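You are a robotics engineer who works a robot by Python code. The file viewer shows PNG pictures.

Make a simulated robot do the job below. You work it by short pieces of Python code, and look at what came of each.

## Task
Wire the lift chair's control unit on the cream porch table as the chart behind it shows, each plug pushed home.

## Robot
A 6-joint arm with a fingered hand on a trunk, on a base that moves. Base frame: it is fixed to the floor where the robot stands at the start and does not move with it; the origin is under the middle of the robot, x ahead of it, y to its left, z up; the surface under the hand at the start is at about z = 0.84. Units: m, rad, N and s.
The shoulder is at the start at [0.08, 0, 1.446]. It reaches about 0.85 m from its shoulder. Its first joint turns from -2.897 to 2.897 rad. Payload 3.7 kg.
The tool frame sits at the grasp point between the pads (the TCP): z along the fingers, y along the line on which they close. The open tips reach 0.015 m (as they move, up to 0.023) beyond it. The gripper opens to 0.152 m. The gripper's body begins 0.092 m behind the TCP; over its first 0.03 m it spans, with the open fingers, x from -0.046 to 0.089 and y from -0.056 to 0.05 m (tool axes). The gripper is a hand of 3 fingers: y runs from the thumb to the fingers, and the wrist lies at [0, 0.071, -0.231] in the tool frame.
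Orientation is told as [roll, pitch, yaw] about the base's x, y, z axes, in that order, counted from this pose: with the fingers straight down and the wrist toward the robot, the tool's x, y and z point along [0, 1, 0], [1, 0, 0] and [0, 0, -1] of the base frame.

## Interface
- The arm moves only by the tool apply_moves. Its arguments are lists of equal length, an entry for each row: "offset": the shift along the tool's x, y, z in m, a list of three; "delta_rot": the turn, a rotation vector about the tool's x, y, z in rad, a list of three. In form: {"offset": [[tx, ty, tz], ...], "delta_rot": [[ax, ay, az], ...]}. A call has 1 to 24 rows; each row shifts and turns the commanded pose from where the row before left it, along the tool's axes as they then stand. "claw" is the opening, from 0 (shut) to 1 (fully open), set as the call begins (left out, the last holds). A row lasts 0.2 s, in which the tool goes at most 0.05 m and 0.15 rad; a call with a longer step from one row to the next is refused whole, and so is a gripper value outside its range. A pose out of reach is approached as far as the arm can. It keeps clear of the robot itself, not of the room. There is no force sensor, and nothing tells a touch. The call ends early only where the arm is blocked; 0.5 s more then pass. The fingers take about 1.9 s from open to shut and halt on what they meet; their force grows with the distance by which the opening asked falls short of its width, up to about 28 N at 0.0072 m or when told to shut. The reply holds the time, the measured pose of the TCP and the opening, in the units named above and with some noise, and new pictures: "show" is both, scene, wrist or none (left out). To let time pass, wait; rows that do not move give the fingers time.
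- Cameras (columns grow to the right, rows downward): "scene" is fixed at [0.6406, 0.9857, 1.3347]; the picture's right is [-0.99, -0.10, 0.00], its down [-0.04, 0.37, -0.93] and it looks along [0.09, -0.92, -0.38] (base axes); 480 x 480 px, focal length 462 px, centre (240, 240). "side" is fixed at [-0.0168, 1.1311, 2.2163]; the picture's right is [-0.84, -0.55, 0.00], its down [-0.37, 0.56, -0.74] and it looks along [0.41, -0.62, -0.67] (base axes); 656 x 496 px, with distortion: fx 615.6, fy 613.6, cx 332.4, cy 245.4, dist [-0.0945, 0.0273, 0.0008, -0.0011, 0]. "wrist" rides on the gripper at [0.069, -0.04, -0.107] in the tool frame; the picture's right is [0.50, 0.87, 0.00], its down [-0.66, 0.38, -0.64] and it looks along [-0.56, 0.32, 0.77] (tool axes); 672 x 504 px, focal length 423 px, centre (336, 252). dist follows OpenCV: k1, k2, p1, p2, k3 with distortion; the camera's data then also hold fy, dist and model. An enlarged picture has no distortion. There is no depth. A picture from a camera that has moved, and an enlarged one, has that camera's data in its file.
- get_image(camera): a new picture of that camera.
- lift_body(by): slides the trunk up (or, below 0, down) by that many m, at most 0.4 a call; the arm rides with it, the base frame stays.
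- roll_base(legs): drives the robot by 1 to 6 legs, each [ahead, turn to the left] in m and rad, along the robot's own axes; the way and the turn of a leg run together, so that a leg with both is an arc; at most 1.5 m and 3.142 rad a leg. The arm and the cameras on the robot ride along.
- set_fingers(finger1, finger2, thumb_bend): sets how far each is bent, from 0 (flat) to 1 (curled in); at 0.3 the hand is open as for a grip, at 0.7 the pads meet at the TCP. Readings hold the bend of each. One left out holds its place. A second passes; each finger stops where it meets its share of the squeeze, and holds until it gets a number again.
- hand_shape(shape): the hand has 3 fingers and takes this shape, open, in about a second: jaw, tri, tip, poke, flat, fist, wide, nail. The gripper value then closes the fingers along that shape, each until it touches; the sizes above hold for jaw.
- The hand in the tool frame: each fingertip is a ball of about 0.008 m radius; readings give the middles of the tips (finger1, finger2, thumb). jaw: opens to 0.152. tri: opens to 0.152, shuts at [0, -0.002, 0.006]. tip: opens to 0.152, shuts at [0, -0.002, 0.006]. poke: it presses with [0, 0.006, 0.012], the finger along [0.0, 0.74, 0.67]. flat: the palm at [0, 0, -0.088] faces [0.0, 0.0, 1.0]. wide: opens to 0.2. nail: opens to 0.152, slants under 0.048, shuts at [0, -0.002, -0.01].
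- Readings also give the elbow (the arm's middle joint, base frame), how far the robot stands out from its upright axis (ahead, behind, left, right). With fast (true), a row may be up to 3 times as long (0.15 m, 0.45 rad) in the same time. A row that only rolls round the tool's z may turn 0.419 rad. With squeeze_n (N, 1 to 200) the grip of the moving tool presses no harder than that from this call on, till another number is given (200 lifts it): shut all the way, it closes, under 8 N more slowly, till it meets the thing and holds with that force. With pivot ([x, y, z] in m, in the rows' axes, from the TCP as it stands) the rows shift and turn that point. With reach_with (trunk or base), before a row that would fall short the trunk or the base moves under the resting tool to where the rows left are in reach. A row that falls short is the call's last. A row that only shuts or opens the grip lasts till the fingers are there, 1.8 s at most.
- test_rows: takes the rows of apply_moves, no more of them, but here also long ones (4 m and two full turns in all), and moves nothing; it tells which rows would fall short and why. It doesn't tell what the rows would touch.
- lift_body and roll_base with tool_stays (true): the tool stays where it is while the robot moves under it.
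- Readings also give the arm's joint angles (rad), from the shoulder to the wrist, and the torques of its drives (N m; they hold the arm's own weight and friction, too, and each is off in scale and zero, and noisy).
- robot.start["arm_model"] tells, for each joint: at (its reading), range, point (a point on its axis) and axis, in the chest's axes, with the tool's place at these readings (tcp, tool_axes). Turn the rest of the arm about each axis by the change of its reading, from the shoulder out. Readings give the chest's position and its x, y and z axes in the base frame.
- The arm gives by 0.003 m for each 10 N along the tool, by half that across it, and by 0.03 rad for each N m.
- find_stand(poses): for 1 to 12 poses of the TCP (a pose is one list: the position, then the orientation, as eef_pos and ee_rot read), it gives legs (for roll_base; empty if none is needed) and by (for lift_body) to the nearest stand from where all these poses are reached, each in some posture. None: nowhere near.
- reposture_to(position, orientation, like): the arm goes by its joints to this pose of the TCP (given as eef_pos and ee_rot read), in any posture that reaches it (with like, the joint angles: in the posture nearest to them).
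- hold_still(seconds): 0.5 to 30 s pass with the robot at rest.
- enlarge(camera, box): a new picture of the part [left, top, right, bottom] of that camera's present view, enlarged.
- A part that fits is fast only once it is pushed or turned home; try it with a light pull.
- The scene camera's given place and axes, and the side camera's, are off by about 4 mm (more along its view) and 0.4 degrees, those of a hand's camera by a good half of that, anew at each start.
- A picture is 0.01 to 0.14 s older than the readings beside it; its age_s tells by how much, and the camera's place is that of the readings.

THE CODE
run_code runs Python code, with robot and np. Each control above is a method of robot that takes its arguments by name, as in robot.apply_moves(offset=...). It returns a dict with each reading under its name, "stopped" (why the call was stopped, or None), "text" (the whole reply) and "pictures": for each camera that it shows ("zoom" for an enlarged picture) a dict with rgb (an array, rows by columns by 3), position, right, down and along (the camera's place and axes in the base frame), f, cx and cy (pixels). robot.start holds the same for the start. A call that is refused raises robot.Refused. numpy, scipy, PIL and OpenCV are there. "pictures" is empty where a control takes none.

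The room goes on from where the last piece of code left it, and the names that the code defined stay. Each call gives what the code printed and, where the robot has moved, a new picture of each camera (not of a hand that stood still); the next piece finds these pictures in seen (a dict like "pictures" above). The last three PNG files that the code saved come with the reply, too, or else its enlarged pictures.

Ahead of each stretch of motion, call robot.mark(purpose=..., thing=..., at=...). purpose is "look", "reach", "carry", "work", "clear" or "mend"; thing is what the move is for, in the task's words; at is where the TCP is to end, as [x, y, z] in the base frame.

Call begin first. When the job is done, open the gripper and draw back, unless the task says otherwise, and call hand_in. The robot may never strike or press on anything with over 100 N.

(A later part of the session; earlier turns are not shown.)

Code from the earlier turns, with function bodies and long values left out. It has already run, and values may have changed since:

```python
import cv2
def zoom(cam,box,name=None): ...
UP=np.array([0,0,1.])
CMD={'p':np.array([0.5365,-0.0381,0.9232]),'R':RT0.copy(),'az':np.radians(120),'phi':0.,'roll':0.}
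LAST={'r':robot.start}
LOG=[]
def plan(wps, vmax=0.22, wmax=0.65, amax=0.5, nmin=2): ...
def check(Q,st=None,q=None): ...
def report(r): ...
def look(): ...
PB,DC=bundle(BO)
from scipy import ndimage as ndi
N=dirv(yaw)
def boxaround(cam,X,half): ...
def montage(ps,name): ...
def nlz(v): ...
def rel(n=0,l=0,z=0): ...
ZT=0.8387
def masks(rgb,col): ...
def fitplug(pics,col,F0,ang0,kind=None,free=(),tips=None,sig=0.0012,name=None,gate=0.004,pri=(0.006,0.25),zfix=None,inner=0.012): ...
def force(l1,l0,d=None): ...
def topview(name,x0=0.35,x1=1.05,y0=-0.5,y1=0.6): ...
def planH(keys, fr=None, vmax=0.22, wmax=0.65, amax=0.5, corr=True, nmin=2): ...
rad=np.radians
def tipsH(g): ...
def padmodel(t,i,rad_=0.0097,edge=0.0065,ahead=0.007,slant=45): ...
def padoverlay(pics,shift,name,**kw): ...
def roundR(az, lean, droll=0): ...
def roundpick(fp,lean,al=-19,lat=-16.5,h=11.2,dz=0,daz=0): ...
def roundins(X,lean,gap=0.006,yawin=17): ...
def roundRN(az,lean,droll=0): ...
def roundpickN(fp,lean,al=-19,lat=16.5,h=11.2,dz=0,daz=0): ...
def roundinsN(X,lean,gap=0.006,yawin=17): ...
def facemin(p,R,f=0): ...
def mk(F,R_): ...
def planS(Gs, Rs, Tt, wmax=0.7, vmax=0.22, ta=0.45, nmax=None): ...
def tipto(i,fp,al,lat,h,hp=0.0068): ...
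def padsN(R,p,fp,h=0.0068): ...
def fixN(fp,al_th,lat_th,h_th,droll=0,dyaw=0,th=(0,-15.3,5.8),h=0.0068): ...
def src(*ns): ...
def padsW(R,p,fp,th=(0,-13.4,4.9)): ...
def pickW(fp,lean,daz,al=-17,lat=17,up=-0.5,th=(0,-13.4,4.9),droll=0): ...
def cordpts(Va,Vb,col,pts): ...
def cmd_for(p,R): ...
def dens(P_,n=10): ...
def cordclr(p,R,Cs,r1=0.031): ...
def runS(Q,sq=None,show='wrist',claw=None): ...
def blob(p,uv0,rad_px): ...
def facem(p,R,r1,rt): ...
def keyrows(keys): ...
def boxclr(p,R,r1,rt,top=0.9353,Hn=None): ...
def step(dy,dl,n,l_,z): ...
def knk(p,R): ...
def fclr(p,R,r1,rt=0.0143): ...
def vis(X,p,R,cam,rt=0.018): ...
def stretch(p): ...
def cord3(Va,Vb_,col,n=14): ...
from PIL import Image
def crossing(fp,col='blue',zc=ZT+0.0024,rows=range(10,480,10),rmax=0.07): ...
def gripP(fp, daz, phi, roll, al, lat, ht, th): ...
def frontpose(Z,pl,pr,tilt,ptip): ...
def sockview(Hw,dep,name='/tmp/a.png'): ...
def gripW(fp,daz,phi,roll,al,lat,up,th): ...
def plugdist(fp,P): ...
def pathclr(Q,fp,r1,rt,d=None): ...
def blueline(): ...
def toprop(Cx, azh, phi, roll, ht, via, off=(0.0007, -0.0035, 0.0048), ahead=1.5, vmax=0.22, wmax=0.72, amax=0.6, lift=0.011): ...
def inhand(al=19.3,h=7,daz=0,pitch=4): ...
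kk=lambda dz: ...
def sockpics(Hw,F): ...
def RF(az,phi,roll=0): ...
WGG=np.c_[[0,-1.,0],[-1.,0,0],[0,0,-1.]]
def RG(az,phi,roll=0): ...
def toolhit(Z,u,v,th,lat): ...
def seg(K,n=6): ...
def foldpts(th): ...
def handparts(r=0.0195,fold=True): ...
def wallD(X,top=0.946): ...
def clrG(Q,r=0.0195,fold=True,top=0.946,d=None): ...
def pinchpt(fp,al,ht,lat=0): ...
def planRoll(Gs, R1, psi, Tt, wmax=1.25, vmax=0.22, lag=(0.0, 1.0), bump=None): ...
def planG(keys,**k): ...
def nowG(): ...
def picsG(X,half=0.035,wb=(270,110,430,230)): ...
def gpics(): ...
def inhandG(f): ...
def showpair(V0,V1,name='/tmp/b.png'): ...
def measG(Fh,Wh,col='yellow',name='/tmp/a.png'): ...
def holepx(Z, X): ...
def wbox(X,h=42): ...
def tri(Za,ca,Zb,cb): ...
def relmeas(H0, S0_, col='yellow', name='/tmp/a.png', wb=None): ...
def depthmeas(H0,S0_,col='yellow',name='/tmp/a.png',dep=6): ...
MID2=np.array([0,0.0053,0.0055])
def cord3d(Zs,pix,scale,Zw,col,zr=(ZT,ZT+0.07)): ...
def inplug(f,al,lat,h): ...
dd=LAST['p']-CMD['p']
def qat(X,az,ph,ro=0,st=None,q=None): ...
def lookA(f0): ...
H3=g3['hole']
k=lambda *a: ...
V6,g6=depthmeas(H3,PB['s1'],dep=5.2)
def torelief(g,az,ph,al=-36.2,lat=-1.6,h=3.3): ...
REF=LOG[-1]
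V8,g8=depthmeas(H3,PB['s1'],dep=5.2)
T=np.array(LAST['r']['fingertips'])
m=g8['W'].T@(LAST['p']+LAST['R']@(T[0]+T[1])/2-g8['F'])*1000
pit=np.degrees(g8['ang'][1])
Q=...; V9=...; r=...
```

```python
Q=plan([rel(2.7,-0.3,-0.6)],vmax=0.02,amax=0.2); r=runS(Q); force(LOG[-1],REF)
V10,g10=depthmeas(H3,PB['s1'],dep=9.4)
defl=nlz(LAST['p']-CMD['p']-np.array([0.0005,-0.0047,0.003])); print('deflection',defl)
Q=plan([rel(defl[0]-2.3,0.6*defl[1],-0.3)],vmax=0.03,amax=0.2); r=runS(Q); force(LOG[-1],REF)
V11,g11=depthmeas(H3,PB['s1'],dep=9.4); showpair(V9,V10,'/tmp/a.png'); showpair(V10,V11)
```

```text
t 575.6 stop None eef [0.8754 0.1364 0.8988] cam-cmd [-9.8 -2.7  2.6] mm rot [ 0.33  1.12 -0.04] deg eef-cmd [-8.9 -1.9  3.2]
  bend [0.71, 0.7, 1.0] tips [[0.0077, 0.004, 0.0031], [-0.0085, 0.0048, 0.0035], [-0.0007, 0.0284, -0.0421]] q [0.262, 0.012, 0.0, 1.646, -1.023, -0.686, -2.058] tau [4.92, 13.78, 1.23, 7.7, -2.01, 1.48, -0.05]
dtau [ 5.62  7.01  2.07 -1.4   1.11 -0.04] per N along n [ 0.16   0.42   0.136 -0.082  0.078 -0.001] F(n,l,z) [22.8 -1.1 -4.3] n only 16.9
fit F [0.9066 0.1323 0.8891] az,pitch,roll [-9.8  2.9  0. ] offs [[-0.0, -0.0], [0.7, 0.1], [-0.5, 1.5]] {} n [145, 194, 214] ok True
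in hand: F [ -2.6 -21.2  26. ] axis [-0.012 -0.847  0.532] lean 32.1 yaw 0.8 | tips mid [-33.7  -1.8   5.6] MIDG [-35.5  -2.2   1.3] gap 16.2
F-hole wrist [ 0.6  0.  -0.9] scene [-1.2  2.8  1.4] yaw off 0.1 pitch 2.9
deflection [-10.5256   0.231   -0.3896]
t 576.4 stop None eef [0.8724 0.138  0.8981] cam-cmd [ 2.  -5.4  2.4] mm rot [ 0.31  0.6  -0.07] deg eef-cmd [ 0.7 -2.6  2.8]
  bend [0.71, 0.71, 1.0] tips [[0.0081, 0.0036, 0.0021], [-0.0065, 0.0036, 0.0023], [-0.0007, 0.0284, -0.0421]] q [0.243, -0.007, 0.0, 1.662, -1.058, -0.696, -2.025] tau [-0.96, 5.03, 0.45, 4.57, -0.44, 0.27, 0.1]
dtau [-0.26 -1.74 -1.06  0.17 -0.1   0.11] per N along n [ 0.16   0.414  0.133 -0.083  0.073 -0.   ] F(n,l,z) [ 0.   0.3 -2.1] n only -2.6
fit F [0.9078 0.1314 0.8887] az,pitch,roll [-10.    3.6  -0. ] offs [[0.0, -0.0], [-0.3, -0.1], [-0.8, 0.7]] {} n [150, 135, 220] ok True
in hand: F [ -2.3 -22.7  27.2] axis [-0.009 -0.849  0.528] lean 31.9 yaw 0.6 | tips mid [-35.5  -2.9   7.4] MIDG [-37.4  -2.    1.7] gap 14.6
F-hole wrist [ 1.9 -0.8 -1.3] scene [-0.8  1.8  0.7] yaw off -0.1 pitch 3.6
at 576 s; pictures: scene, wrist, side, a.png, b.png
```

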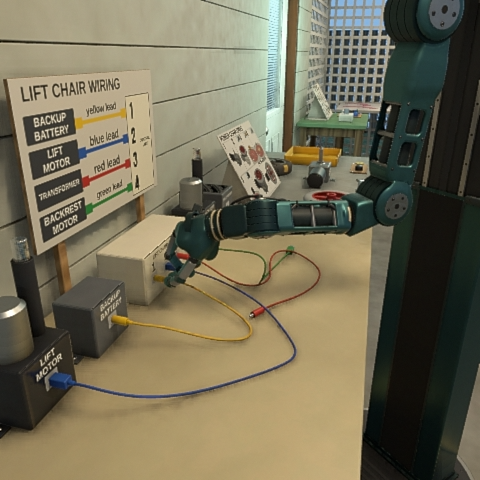

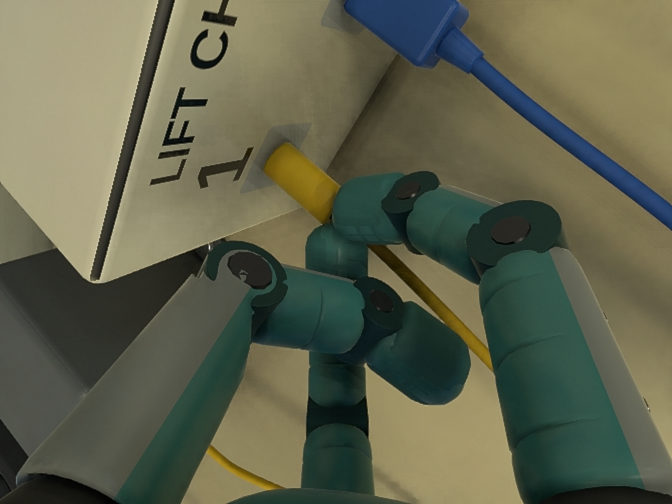

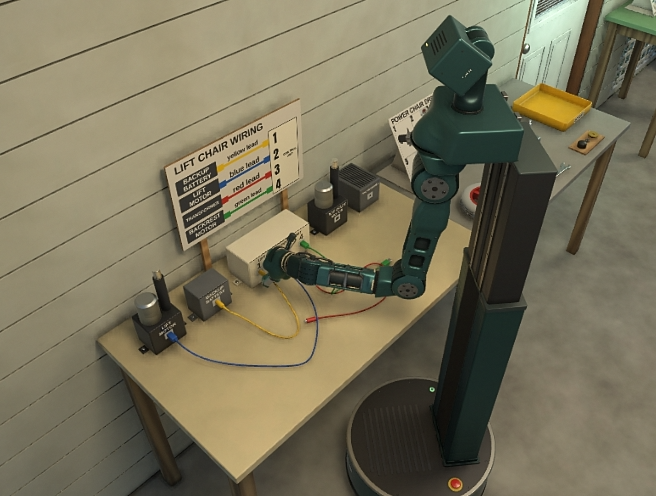

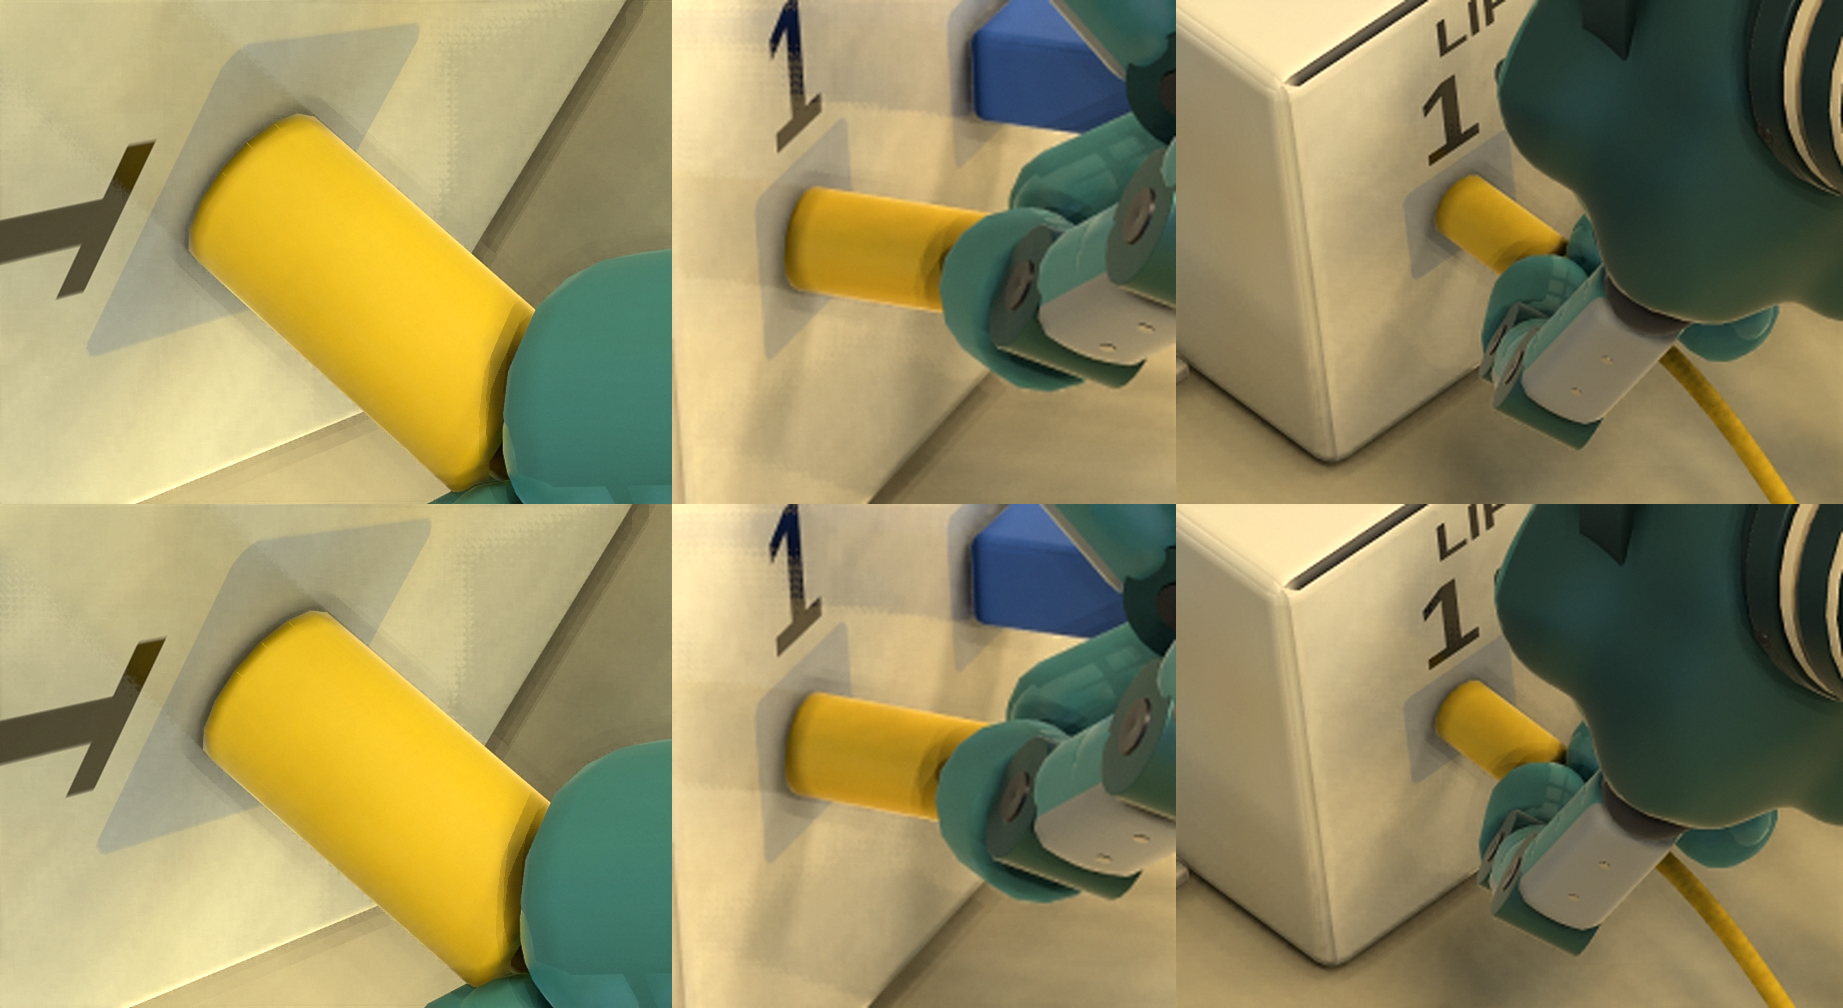

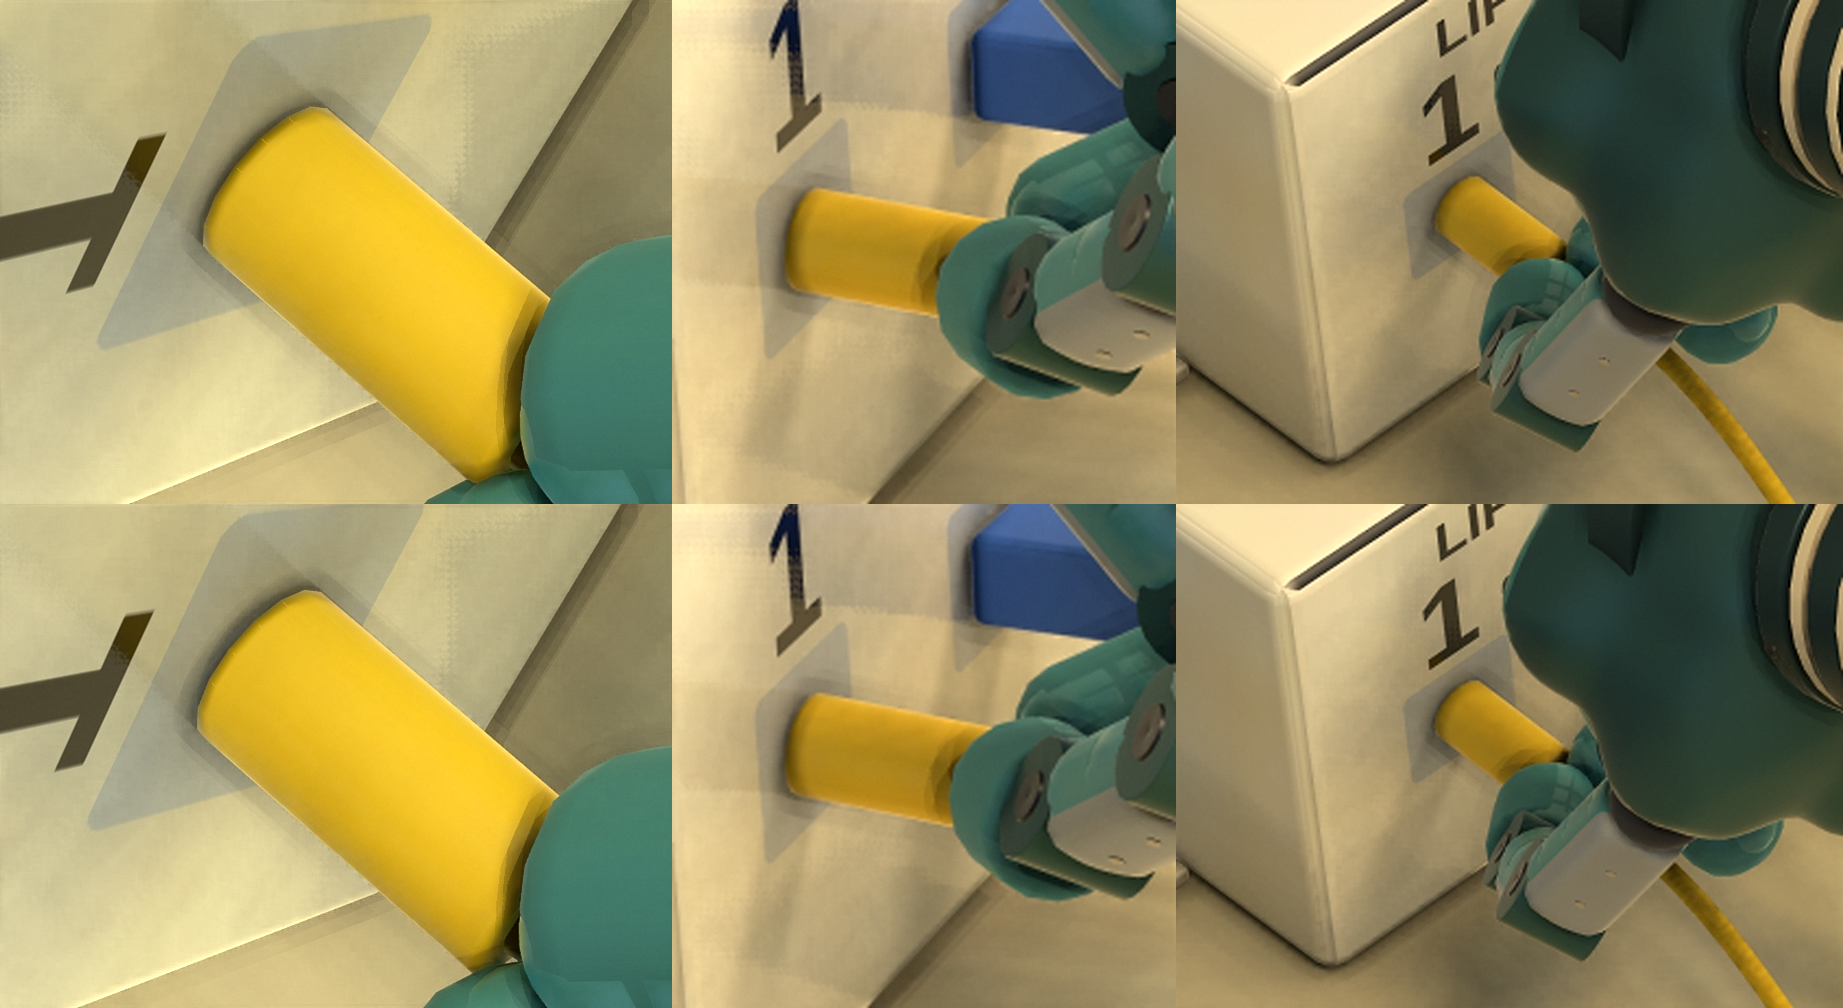

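```python
robot.mark(purpose='clear',thing='yellow plug in socket 1',at=(CMD['p']+0.04*UP-0.02*N).round(4).tolist())
r=robot.set_fingers(finger1=0.63,finger2=0.63); report(r); pw=look()
V12,g12=depthmeas(H3,PB['s1'],dep=9.4)
topview('/tmp/a.png')
Zs0=zoom('scene',(225,225,335,335)); Image.fromarray(stretch(Zs0)).resize((1100,1100),Image.BICUBIC).save('/tmp/b.png')
Zg=zoom('side',boxaround('side',np.array([0.62,-0.14,0.847]),0.05)); Zg2=zoom('scene',boxaround('scene',np.array([0.62,-0.14,0.847]),0.045))
Image.fromarray(np.hstack([cv2.resize(stretch(Z),(Z['rgb'].shape[1]*750//Z['rgb'].shape[0],750),interpolation=cv2.INTER_CUBIC) for Z in (Zg,Zg2)])).save('/tmp/c.png')
```

```text
t 577.7 stop None eef [0.8709 0.137  0.8973] eef-cmd [-0.8 -3.6  2. ]
  bend [0.63, 0.63, 1.0] tips [[0.0191, 0.0107, 0.0057], [-0.0193, 0.0107, 0.0067], [-0.0001, 0.0287, -0.0411]] q [0.243, -0.009, 0.0, 1.662, -1.058, -0.696, -2.025] tau [-0.4, 6.73, 1.33, 5.76, -0.68, 0.4, 0.1]
cam-cmd [ 0.3 -3.9  2.1] rot [ 0.32  0.59 -0.13]
fit F [0.9071 0.1324 0.8897] az,pitch,roll [-10.2   4.3   0. ] offs [[0.0, -0.0], [-0.1, -0.5], [-1.3, 0.6]] {} n [141, 144, 178] ok True
in hand: F [ -2.2 -24.3  26.7] axis [-0.008 -0.856  0.518] lean 31.2 yaw 0.5 | tips mid [-40.6  -1.8  -0.5] MIDG [-38.5  -1.9   0.9] gap 38.4
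F-hole wrist [ 1.   0.2 -0.3] scene [-1.6  2.9  1.3] yaw off -0.2 pitch 4.3
at 578 s; pictures: scene, wrist, side, a.png, b.png, c.png
```

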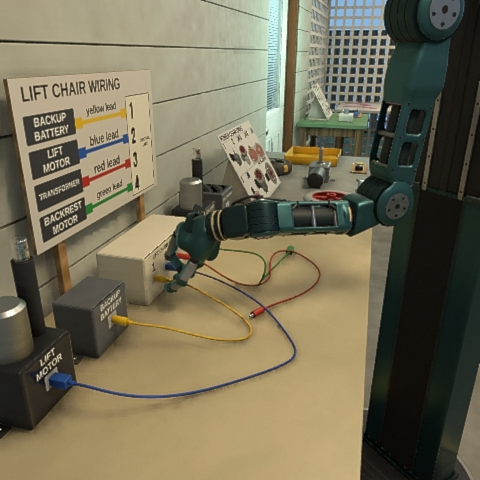

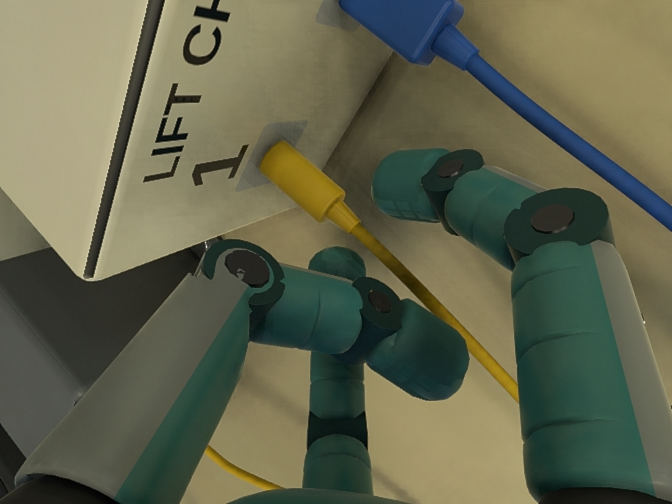

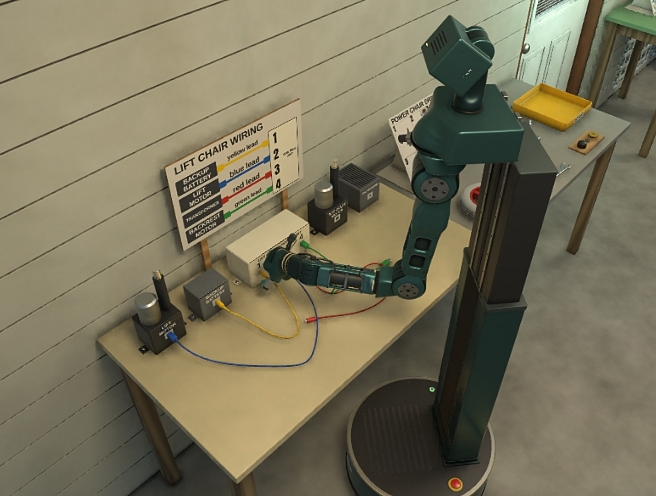

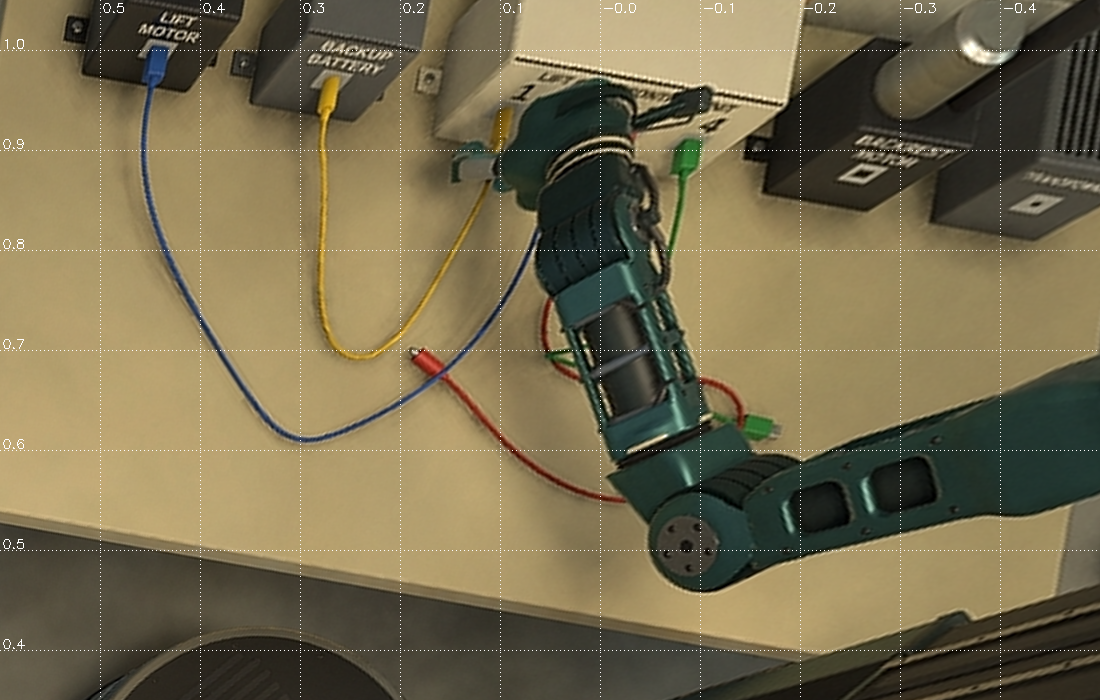

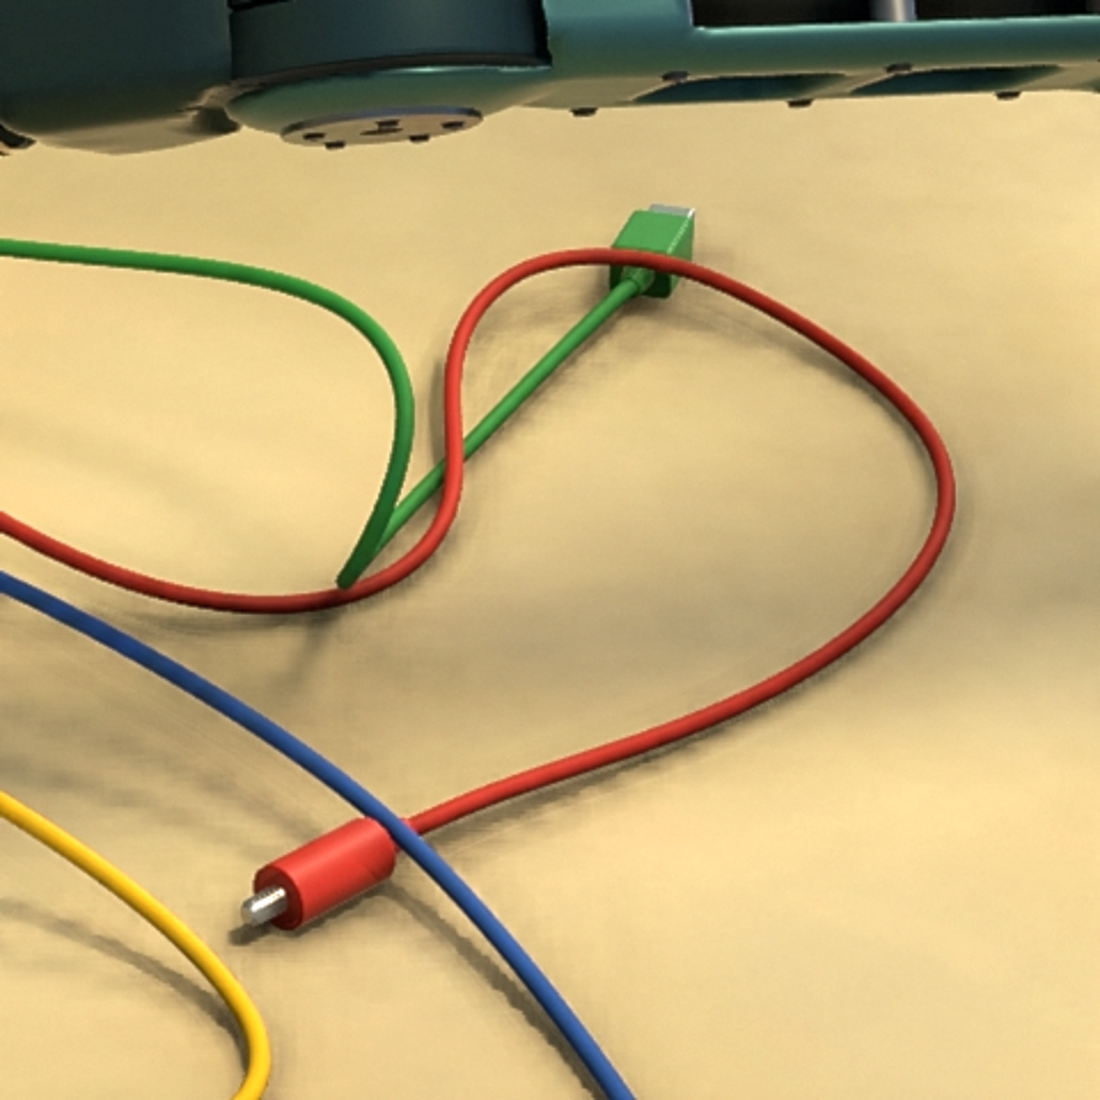

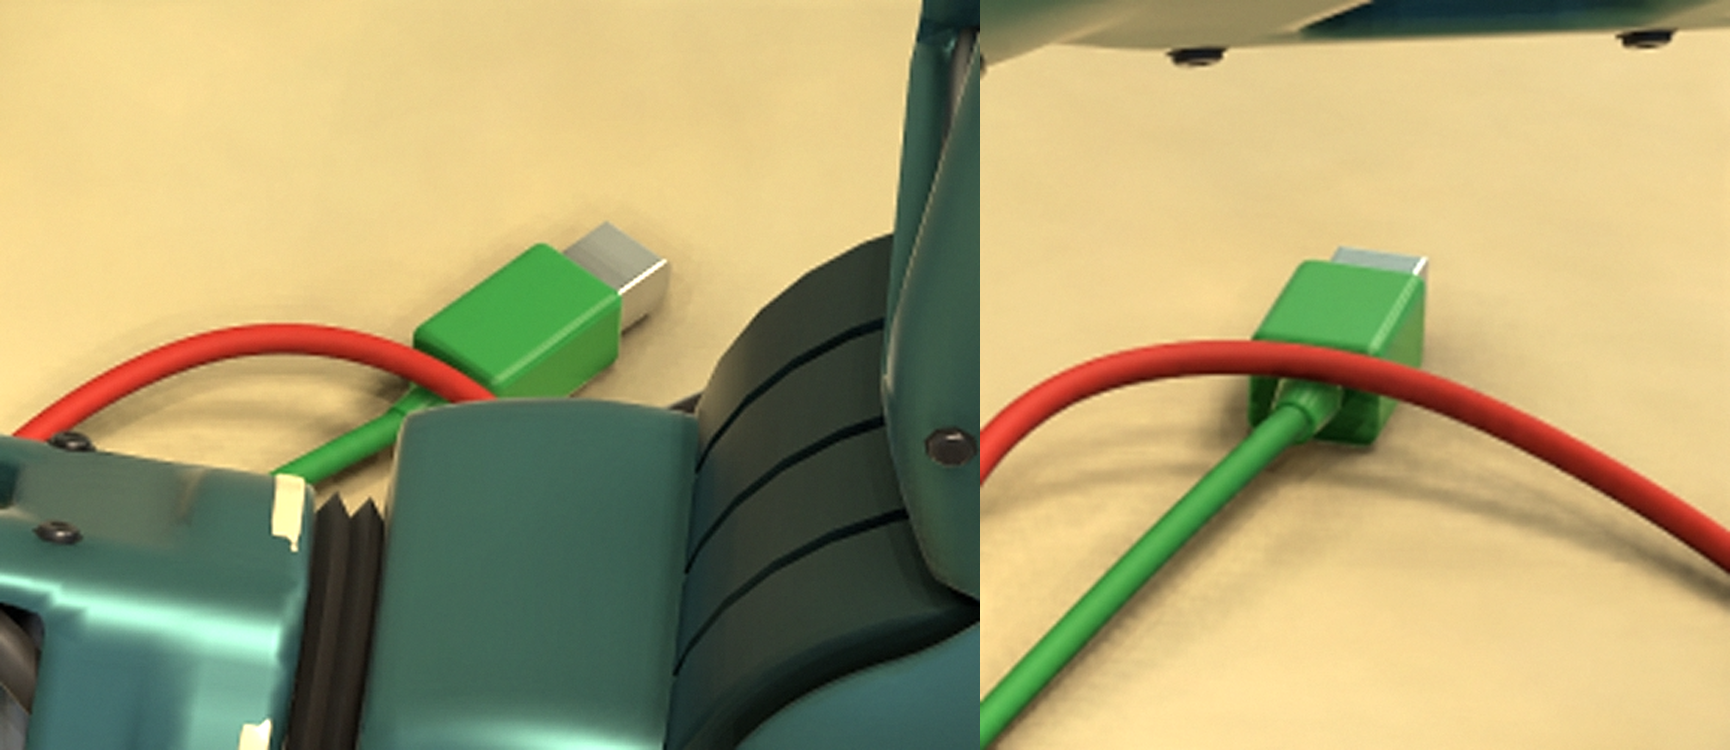

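```python
Xr=np.array([0.685,0.165,0.848])
Zs=zoom('scene',boxaround('scene',Xr,0.08)); Zd=zoom('side',boxaround('side',Xr,0.085))
def centers(Z,col,step=30):
    m,_=masks(Z['rgb'],col); dt=ndi.distance_transform_edt(m); sk=(dt>2)&(dt>=ndi.maximum_filter(dt,5)-0.3); vv,uu=np.nonzero(sk); P=np.c_[uu,vv]+.5; out=[]
    for p in P:
        if all(np.hypot(*(p-o))>step for o in out): out.append(p)
    return out
print('blue'); cb=cord3d(Zs,[tuple(p) for p in centers(Zs,'blue',35)],1,Zd,'blue',(ZT-0.004,ZT+0.05))
print('yellow'); cy=cord3d(Zs,[tuple(p) for p in centers(Zs,'yellow',45)],1,Zd,'yellow',(ZT-0.004,ZT+0.05))
fR=fitplug([zoom('scene',boxaround('scene',Xr,0.035)),zoom('side',boxaround('side',Xr,0.04))],'red',np.array([0.696,0.181,ZT+0.0068]),(rad(45),0,0),zfix=ZT+0.0068,name='/tmp/a.png')
montage([Zs,Zd],'/tmp/b.png')
```

```text
blue
(np.float64(3.5), np.float64(70.5)) []
(np.float64(36.5), np.float64(85.5)) [[762.0, 101.0, 30.0]]
(np.float64(68.5), np.float64(101.5)) [[750.0, 106.0, 27.0]]
(np.float64(100.5), np.float64(117.5)) [[738.0, 112.0, 25.0]]
(np.float64(132.5), np.float64(135.5)) [[726.0, 119.0, 22.0]]
(np.float64(163.5), np.float64(153.5)) [[714.0, 127.0, 20.0]]
(np.float64(193.5), np.float64(172.5)) [[703.0, 135.0, 18.0]]
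(np.float64(222.5), np.float64(192.5)) [[693.0, 144.0, 15.0]]
(np.float64(251.5), np.float64(214.5)) [[682.0, 154.0, 13.0]]
(np.float64(280.5), np.float64(239.5)) [[672.0, 166.0, 11.0]]
(np.float64(305.5), np.float64(264.5)) [[663.0, 177.0, 9.0]]
(np.float64(329.5), np.float64(290.5)) [[654.0, 190.0, 7.0]]
(np.float64(352.5), np.float64(317.5)) [[647.0, 202.0, 5.0]]
(np.float64(374.5), np.float64(345.5)) [[639.0, 215.0, 4.0]]
(np.float64(395.5), np.float64(374.5)) [[632.0, 229.0, 2.0]]
(np.float64(416.5), np.float64(403.5)) [[626.0, 244.0, 2.0]]
(np.float64(436.5), np.float64(434.5)) []
(np.float64(453.5), np.float64(465.5)) []
yellow
(np.float64(5.5), np.float64(201.5)) [[762.0, 176.0, 26.0]]
(np.float64(44.5), np.float64(225.5)) [[749.0, 183.0, 21.0]]
(np.float64(83.5), np.float64(251.5)) [[735.0, 190.0, 16.0]]
(np.float64(120.5), np.float64(279.5)) [[722.0, 198.0, 11.0]]
(np.float64(154.5), np.float64(309.5)) [[710.0, 208.0, 7.0]]
(np.float64(183.5), np.float64(345.5)) [[699.0, 221.0, 3.0]]
(np.float64(191.5), np.float64(390.5)) [[694.0, 259.0, 11.0]]
(np.float64(157.5), np.float64(420.5)) [[704.0, 262.0, 2.0]]
(np.float64(5.5), np.float64(429.5)) []
(np.float64(106.5), np.float64(430.5)) [[718.0, 273.0, 5.0]]
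(np.float64(50.5), np.float64(432.5)) [[734.0, 279.0, 7.0]]
fit F [0.6954 0.1865 0.8454] az,pitch,roll [49.  -1.9  0. ] offs [[0.0, -0.0], [-0.9, 0.5]] {} n [149, 143] ok True
at 578 s; pictures: a.png, b.png
```

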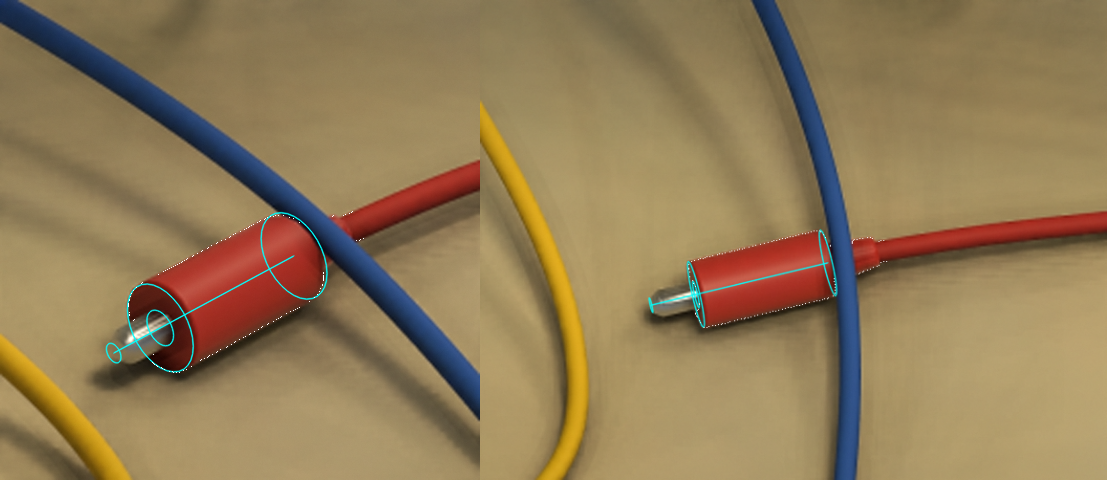

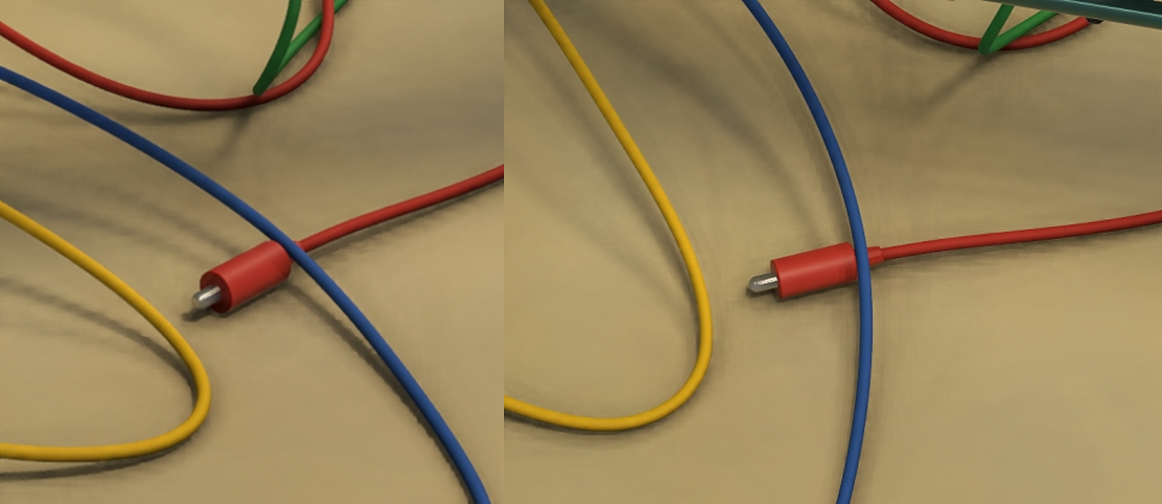

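```python
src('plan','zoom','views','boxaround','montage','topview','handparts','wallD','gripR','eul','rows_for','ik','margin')
print(CMD); print(LAST['p'],LAST['r']['bend']); print(PB); print(dd)
for c in ('scene','side','wrist'):
    Image.fromarray(robot.get_image(camera=c)['pictures'][c]['rgb']).save('/tmp/%s.png'%c)
```

```text
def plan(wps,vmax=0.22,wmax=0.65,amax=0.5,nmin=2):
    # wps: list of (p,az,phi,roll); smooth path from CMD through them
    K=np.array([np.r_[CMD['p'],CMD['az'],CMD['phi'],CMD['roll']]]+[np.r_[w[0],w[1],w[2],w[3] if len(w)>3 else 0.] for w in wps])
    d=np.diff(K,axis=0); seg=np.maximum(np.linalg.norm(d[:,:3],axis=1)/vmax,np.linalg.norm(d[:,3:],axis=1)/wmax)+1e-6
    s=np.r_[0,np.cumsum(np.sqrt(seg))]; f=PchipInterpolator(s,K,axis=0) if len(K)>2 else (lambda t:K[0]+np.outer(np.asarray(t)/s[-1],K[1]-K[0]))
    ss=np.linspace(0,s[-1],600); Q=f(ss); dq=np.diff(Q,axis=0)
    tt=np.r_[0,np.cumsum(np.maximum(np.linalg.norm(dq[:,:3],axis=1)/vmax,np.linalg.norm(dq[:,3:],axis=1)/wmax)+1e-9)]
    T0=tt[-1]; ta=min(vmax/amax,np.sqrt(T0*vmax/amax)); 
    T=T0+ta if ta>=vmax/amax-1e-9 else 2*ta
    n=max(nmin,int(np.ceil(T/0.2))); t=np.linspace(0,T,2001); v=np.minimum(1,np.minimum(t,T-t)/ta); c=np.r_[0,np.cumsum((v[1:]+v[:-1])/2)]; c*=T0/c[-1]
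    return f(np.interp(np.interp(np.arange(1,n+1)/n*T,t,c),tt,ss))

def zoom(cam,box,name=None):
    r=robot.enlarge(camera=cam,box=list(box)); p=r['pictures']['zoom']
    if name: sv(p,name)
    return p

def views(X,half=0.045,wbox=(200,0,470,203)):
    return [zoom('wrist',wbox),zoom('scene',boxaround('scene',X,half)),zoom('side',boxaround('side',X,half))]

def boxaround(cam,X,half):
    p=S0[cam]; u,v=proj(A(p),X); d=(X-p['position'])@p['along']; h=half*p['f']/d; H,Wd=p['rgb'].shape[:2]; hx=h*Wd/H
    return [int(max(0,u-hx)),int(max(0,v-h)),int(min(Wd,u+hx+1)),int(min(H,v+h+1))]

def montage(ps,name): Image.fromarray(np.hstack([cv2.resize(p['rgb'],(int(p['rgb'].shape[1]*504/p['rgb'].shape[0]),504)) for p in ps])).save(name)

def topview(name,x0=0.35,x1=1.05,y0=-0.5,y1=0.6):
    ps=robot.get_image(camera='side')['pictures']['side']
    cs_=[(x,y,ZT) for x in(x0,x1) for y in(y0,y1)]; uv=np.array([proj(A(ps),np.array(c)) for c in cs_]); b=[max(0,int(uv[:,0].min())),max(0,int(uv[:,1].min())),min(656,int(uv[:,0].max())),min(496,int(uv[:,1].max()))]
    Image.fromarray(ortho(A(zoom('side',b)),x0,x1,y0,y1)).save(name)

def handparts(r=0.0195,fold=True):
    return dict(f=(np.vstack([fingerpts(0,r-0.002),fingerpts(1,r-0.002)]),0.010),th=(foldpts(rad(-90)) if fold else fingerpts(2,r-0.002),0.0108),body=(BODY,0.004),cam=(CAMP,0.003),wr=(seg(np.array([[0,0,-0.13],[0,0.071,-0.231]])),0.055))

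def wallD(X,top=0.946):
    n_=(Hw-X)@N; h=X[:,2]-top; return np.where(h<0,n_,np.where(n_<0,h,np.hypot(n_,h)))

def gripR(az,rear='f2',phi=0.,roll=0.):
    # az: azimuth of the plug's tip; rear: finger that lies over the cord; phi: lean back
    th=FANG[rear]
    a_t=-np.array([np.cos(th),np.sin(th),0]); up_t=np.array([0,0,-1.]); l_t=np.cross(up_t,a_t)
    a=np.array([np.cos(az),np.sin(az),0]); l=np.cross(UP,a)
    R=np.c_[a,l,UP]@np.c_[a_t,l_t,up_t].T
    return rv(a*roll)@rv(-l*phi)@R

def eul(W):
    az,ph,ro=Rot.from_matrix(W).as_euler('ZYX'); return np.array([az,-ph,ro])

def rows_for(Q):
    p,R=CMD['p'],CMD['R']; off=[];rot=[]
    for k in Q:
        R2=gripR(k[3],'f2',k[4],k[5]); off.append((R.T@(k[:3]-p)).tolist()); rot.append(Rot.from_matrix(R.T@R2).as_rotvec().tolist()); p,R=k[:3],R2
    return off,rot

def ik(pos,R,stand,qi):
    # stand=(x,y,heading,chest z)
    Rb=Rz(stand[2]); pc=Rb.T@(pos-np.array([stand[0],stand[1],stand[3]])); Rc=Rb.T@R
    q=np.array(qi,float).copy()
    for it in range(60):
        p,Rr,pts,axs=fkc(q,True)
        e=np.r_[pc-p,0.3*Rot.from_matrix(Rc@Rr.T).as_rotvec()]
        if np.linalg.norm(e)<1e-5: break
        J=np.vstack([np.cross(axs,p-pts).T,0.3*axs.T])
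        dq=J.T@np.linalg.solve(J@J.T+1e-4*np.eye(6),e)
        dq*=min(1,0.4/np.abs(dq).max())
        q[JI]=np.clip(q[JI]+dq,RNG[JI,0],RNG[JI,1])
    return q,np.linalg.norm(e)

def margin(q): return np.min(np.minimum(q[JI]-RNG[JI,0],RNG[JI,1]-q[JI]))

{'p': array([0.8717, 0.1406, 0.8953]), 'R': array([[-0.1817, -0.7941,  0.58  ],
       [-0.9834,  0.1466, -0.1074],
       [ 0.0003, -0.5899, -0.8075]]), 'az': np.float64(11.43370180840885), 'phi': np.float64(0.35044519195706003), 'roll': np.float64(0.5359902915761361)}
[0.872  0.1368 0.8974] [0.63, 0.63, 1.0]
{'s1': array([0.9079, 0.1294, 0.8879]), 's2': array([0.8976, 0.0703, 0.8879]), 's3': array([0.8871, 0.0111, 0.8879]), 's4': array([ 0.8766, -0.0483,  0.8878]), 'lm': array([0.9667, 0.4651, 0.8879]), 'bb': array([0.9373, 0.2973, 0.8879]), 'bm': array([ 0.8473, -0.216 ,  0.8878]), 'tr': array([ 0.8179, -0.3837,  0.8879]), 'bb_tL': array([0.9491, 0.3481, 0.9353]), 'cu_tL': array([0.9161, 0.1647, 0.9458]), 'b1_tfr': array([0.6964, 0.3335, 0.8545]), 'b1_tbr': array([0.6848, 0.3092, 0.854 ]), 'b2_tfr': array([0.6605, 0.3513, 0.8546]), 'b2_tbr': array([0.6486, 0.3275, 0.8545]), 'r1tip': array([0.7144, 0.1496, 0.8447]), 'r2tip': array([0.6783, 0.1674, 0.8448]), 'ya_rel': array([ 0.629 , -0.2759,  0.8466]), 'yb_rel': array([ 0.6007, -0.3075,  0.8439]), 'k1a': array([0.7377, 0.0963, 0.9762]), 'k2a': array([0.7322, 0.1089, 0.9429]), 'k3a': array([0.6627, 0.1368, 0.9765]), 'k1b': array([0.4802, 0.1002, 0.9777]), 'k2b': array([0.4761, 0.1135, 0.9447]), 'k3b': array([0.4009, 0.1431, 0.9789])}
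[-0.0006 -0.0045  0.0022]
at 578 s; pictures: scene.png, side.png, wrist.png
```

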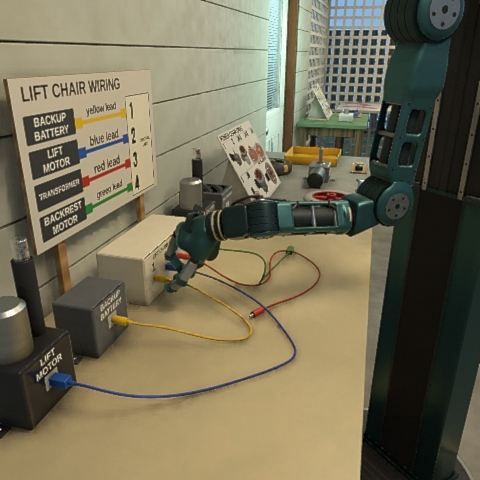

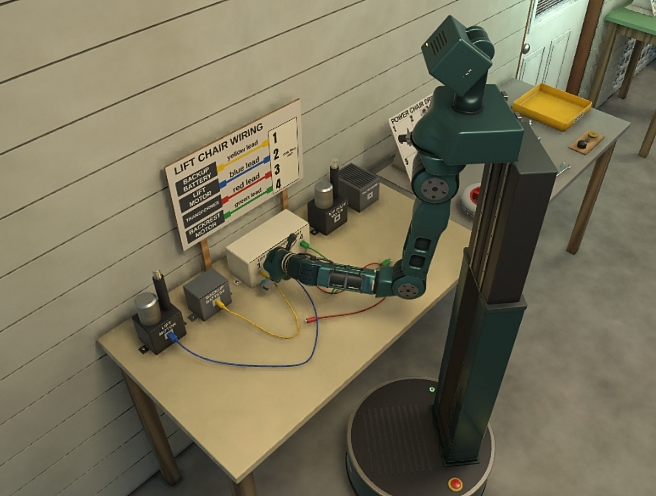

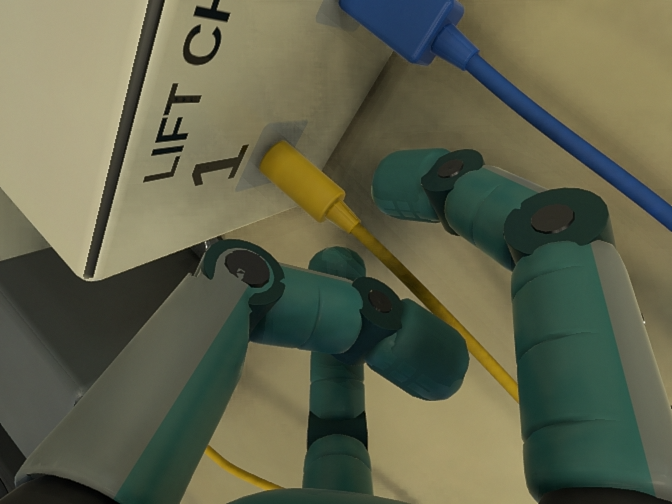

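```python
Za=zoom('scene',(170,215,340,385),'/tmp/a.png'); Zb=zoom('side',(250,220,410,341),'/tmp/b.png'); Zc=zoom('scene',(225,285,295,355),'/tmp/c.png')
```

```text
at 578 s; pictures: a.png, b.png, c.png
```

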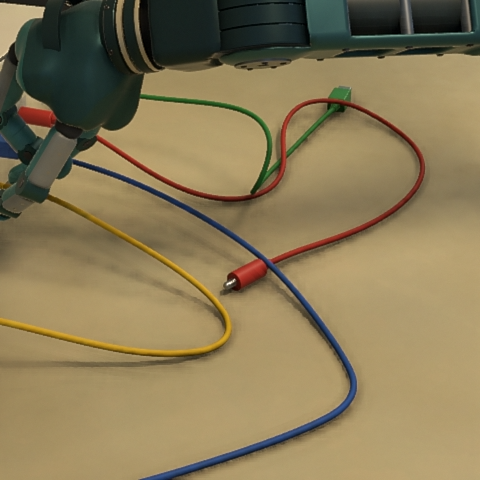

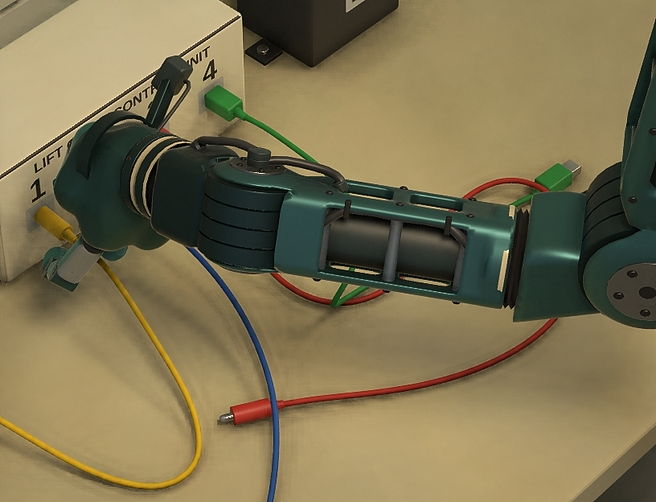

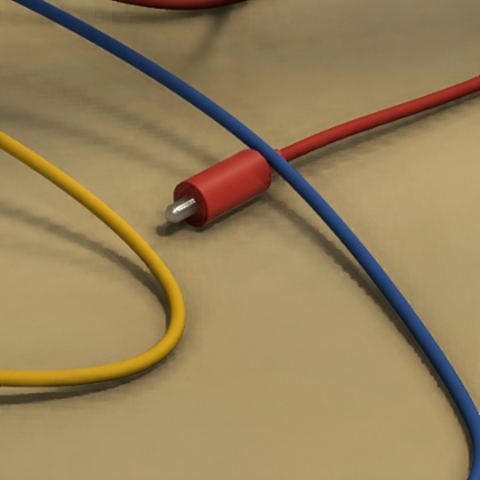

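```python
Zs=zoom('scene',(110,250,310,450),'/tmp/a.png'); Zw=zoom('side',(190,265,350,386),'/tmp/b.png')
CB={}
for col in ('blue','yellow'):
    pix=sorted([tuple(c.round(0)) for c in centers(Zs,col,32)],key=lambda c:c[1]); print(col); CB[col]=cord3d(Zs,pix,1,Zw,col,zr=(ZT-0.005,ZT+0.06))
print(fR['F'],np.degrees(fR['ang']))
```

```text
blue
(np.float64(142.0), np.float64(40.0)) []
(np.float64(334.0), np.float64(112.0)) [[707.0, 132.0, 17.0]]
(np.float64(376.0), np.float64(144.0)) [[668.0, 169.0, 10.0]]
(np.float64(400.0), np.float64(170.0)) [[647.0, 201.0, 5.0]]
(np.float64(420.0), np.float64(196.0)) [[631.0, 233.0, 2.0]]
(np.float64(438.0), np.float64(222.0)) [[617.0, 266.0, 2.0]]
(np.float64(442.0), np.float64(254.0)) [[614.0, 309.0, 4.0], [615.0, 332.0, 21.0], [615.0, 345.0, 30.0]]
(np.float64(416.0), np.float64(274.0)) [[632.0, 334.0, 4.0]]
(np.float64(384.0), np.float64(288.0)) [[654.0, 349.0, 2.0]]
(np.float64(352.0), np.float64(300.0)) [[675.0, 363.0, 1.0]]
(np.float64(320.0), np.float64(310.0)) [[696.0, 377.0, 2.0]]
(np.float64(288.0), np.float64(320.0)) [[716.0, 389.0, 1.0]]
(np.float64(256.0), np.float64(328.0)) [[735.0, 403.0, 5.0]]
(np.float64(224.0), np.float64(336.0)) [[754.0, 415.0, 7.0]]
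(np.float64(4.0), np.float64(342.0)) [[874.0, 475.0, 41.0]]
(np.float64(188.0), np.float64(344.0)) [[775.0, 427.0, 9.0]]
(np.float64(36.0), np.float64(348.0)) [[857.0, 470.0, 35.0]]
(np.float64(152.0), np.float64(348.0)) [[795.0, 441.0, 16.0]]
(np.float64(68.0), np.float64(350.0)) [[840.0, 465.0, 30.0]]
(np.float64(108.0), np.float64(352.0)) [[819.0, 454.0, 21.0]]
yellow
(np.float64(112.0), np.float64(68.0)) [[904.0, 130.0, 48.0]]
(np.float64(146.0), np.float64(74.0)) [[871.0, 137.0, 48.0]]
(np.float64(198.0), np.float64(90.0)) [[823.0, 149.0, 41.0]]
(np.float64(228.0), np.float64(106.0)) [[795.0, 161.0, 34.0]]
(np.float64(256.0), np.float64(122.0)) [[769.0, 173.0, 26.0]]
(np.float64(284.0), np.float64(138.0)) [[744.0, 185.0, 20.0]]
(np.float64(310.0), np.float64(158.0)) [[721.0, 198.0, 10.0]]
(np.float64(12.0), np.float64(166.0)) [[933.0, 299.0, 50.0]]
(np.float64(46.0), np.float64(174.0)) [[906.0, 302.0, 47.0]]
(np.float64(78.0), np.float64(180.0)) [[881.0, 304.0, 45.0]]
(np.float64(334.0), np.float64(182.0)) [[699.0, 221.0, 3.0], [693.0, 307.0, 58.0]]
(np.float64(110.0), np.float64(182.0)) [[858.0, 301.0, 43.0]]
(np.float64(142.0), np.float64(188.0)) [[836.0, 297.0, 36.0]]
(np.float64(174.0), np.float64(196.0)) [[813.0, 293.0, 28.0]]
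(np.float64(206.0), np.float64(204.0)) [[790.0, 289.0, 21.0]]
(np.float64(238.0), np.float64(212.0)) [[766.0, 285.0, 13.0]]
(np.float64(322.0), np.float64(212.0)) [[705.0, 265.0, 4.0]]
(np.float64(274.0), np.float64(216.0)) [[740.0, 281.0, 8.0]]
[0.6954 0.1865 0.8454] [48.9811 -1.8593  0.    ]
at 578 s; pictures: a.png, b.png
```

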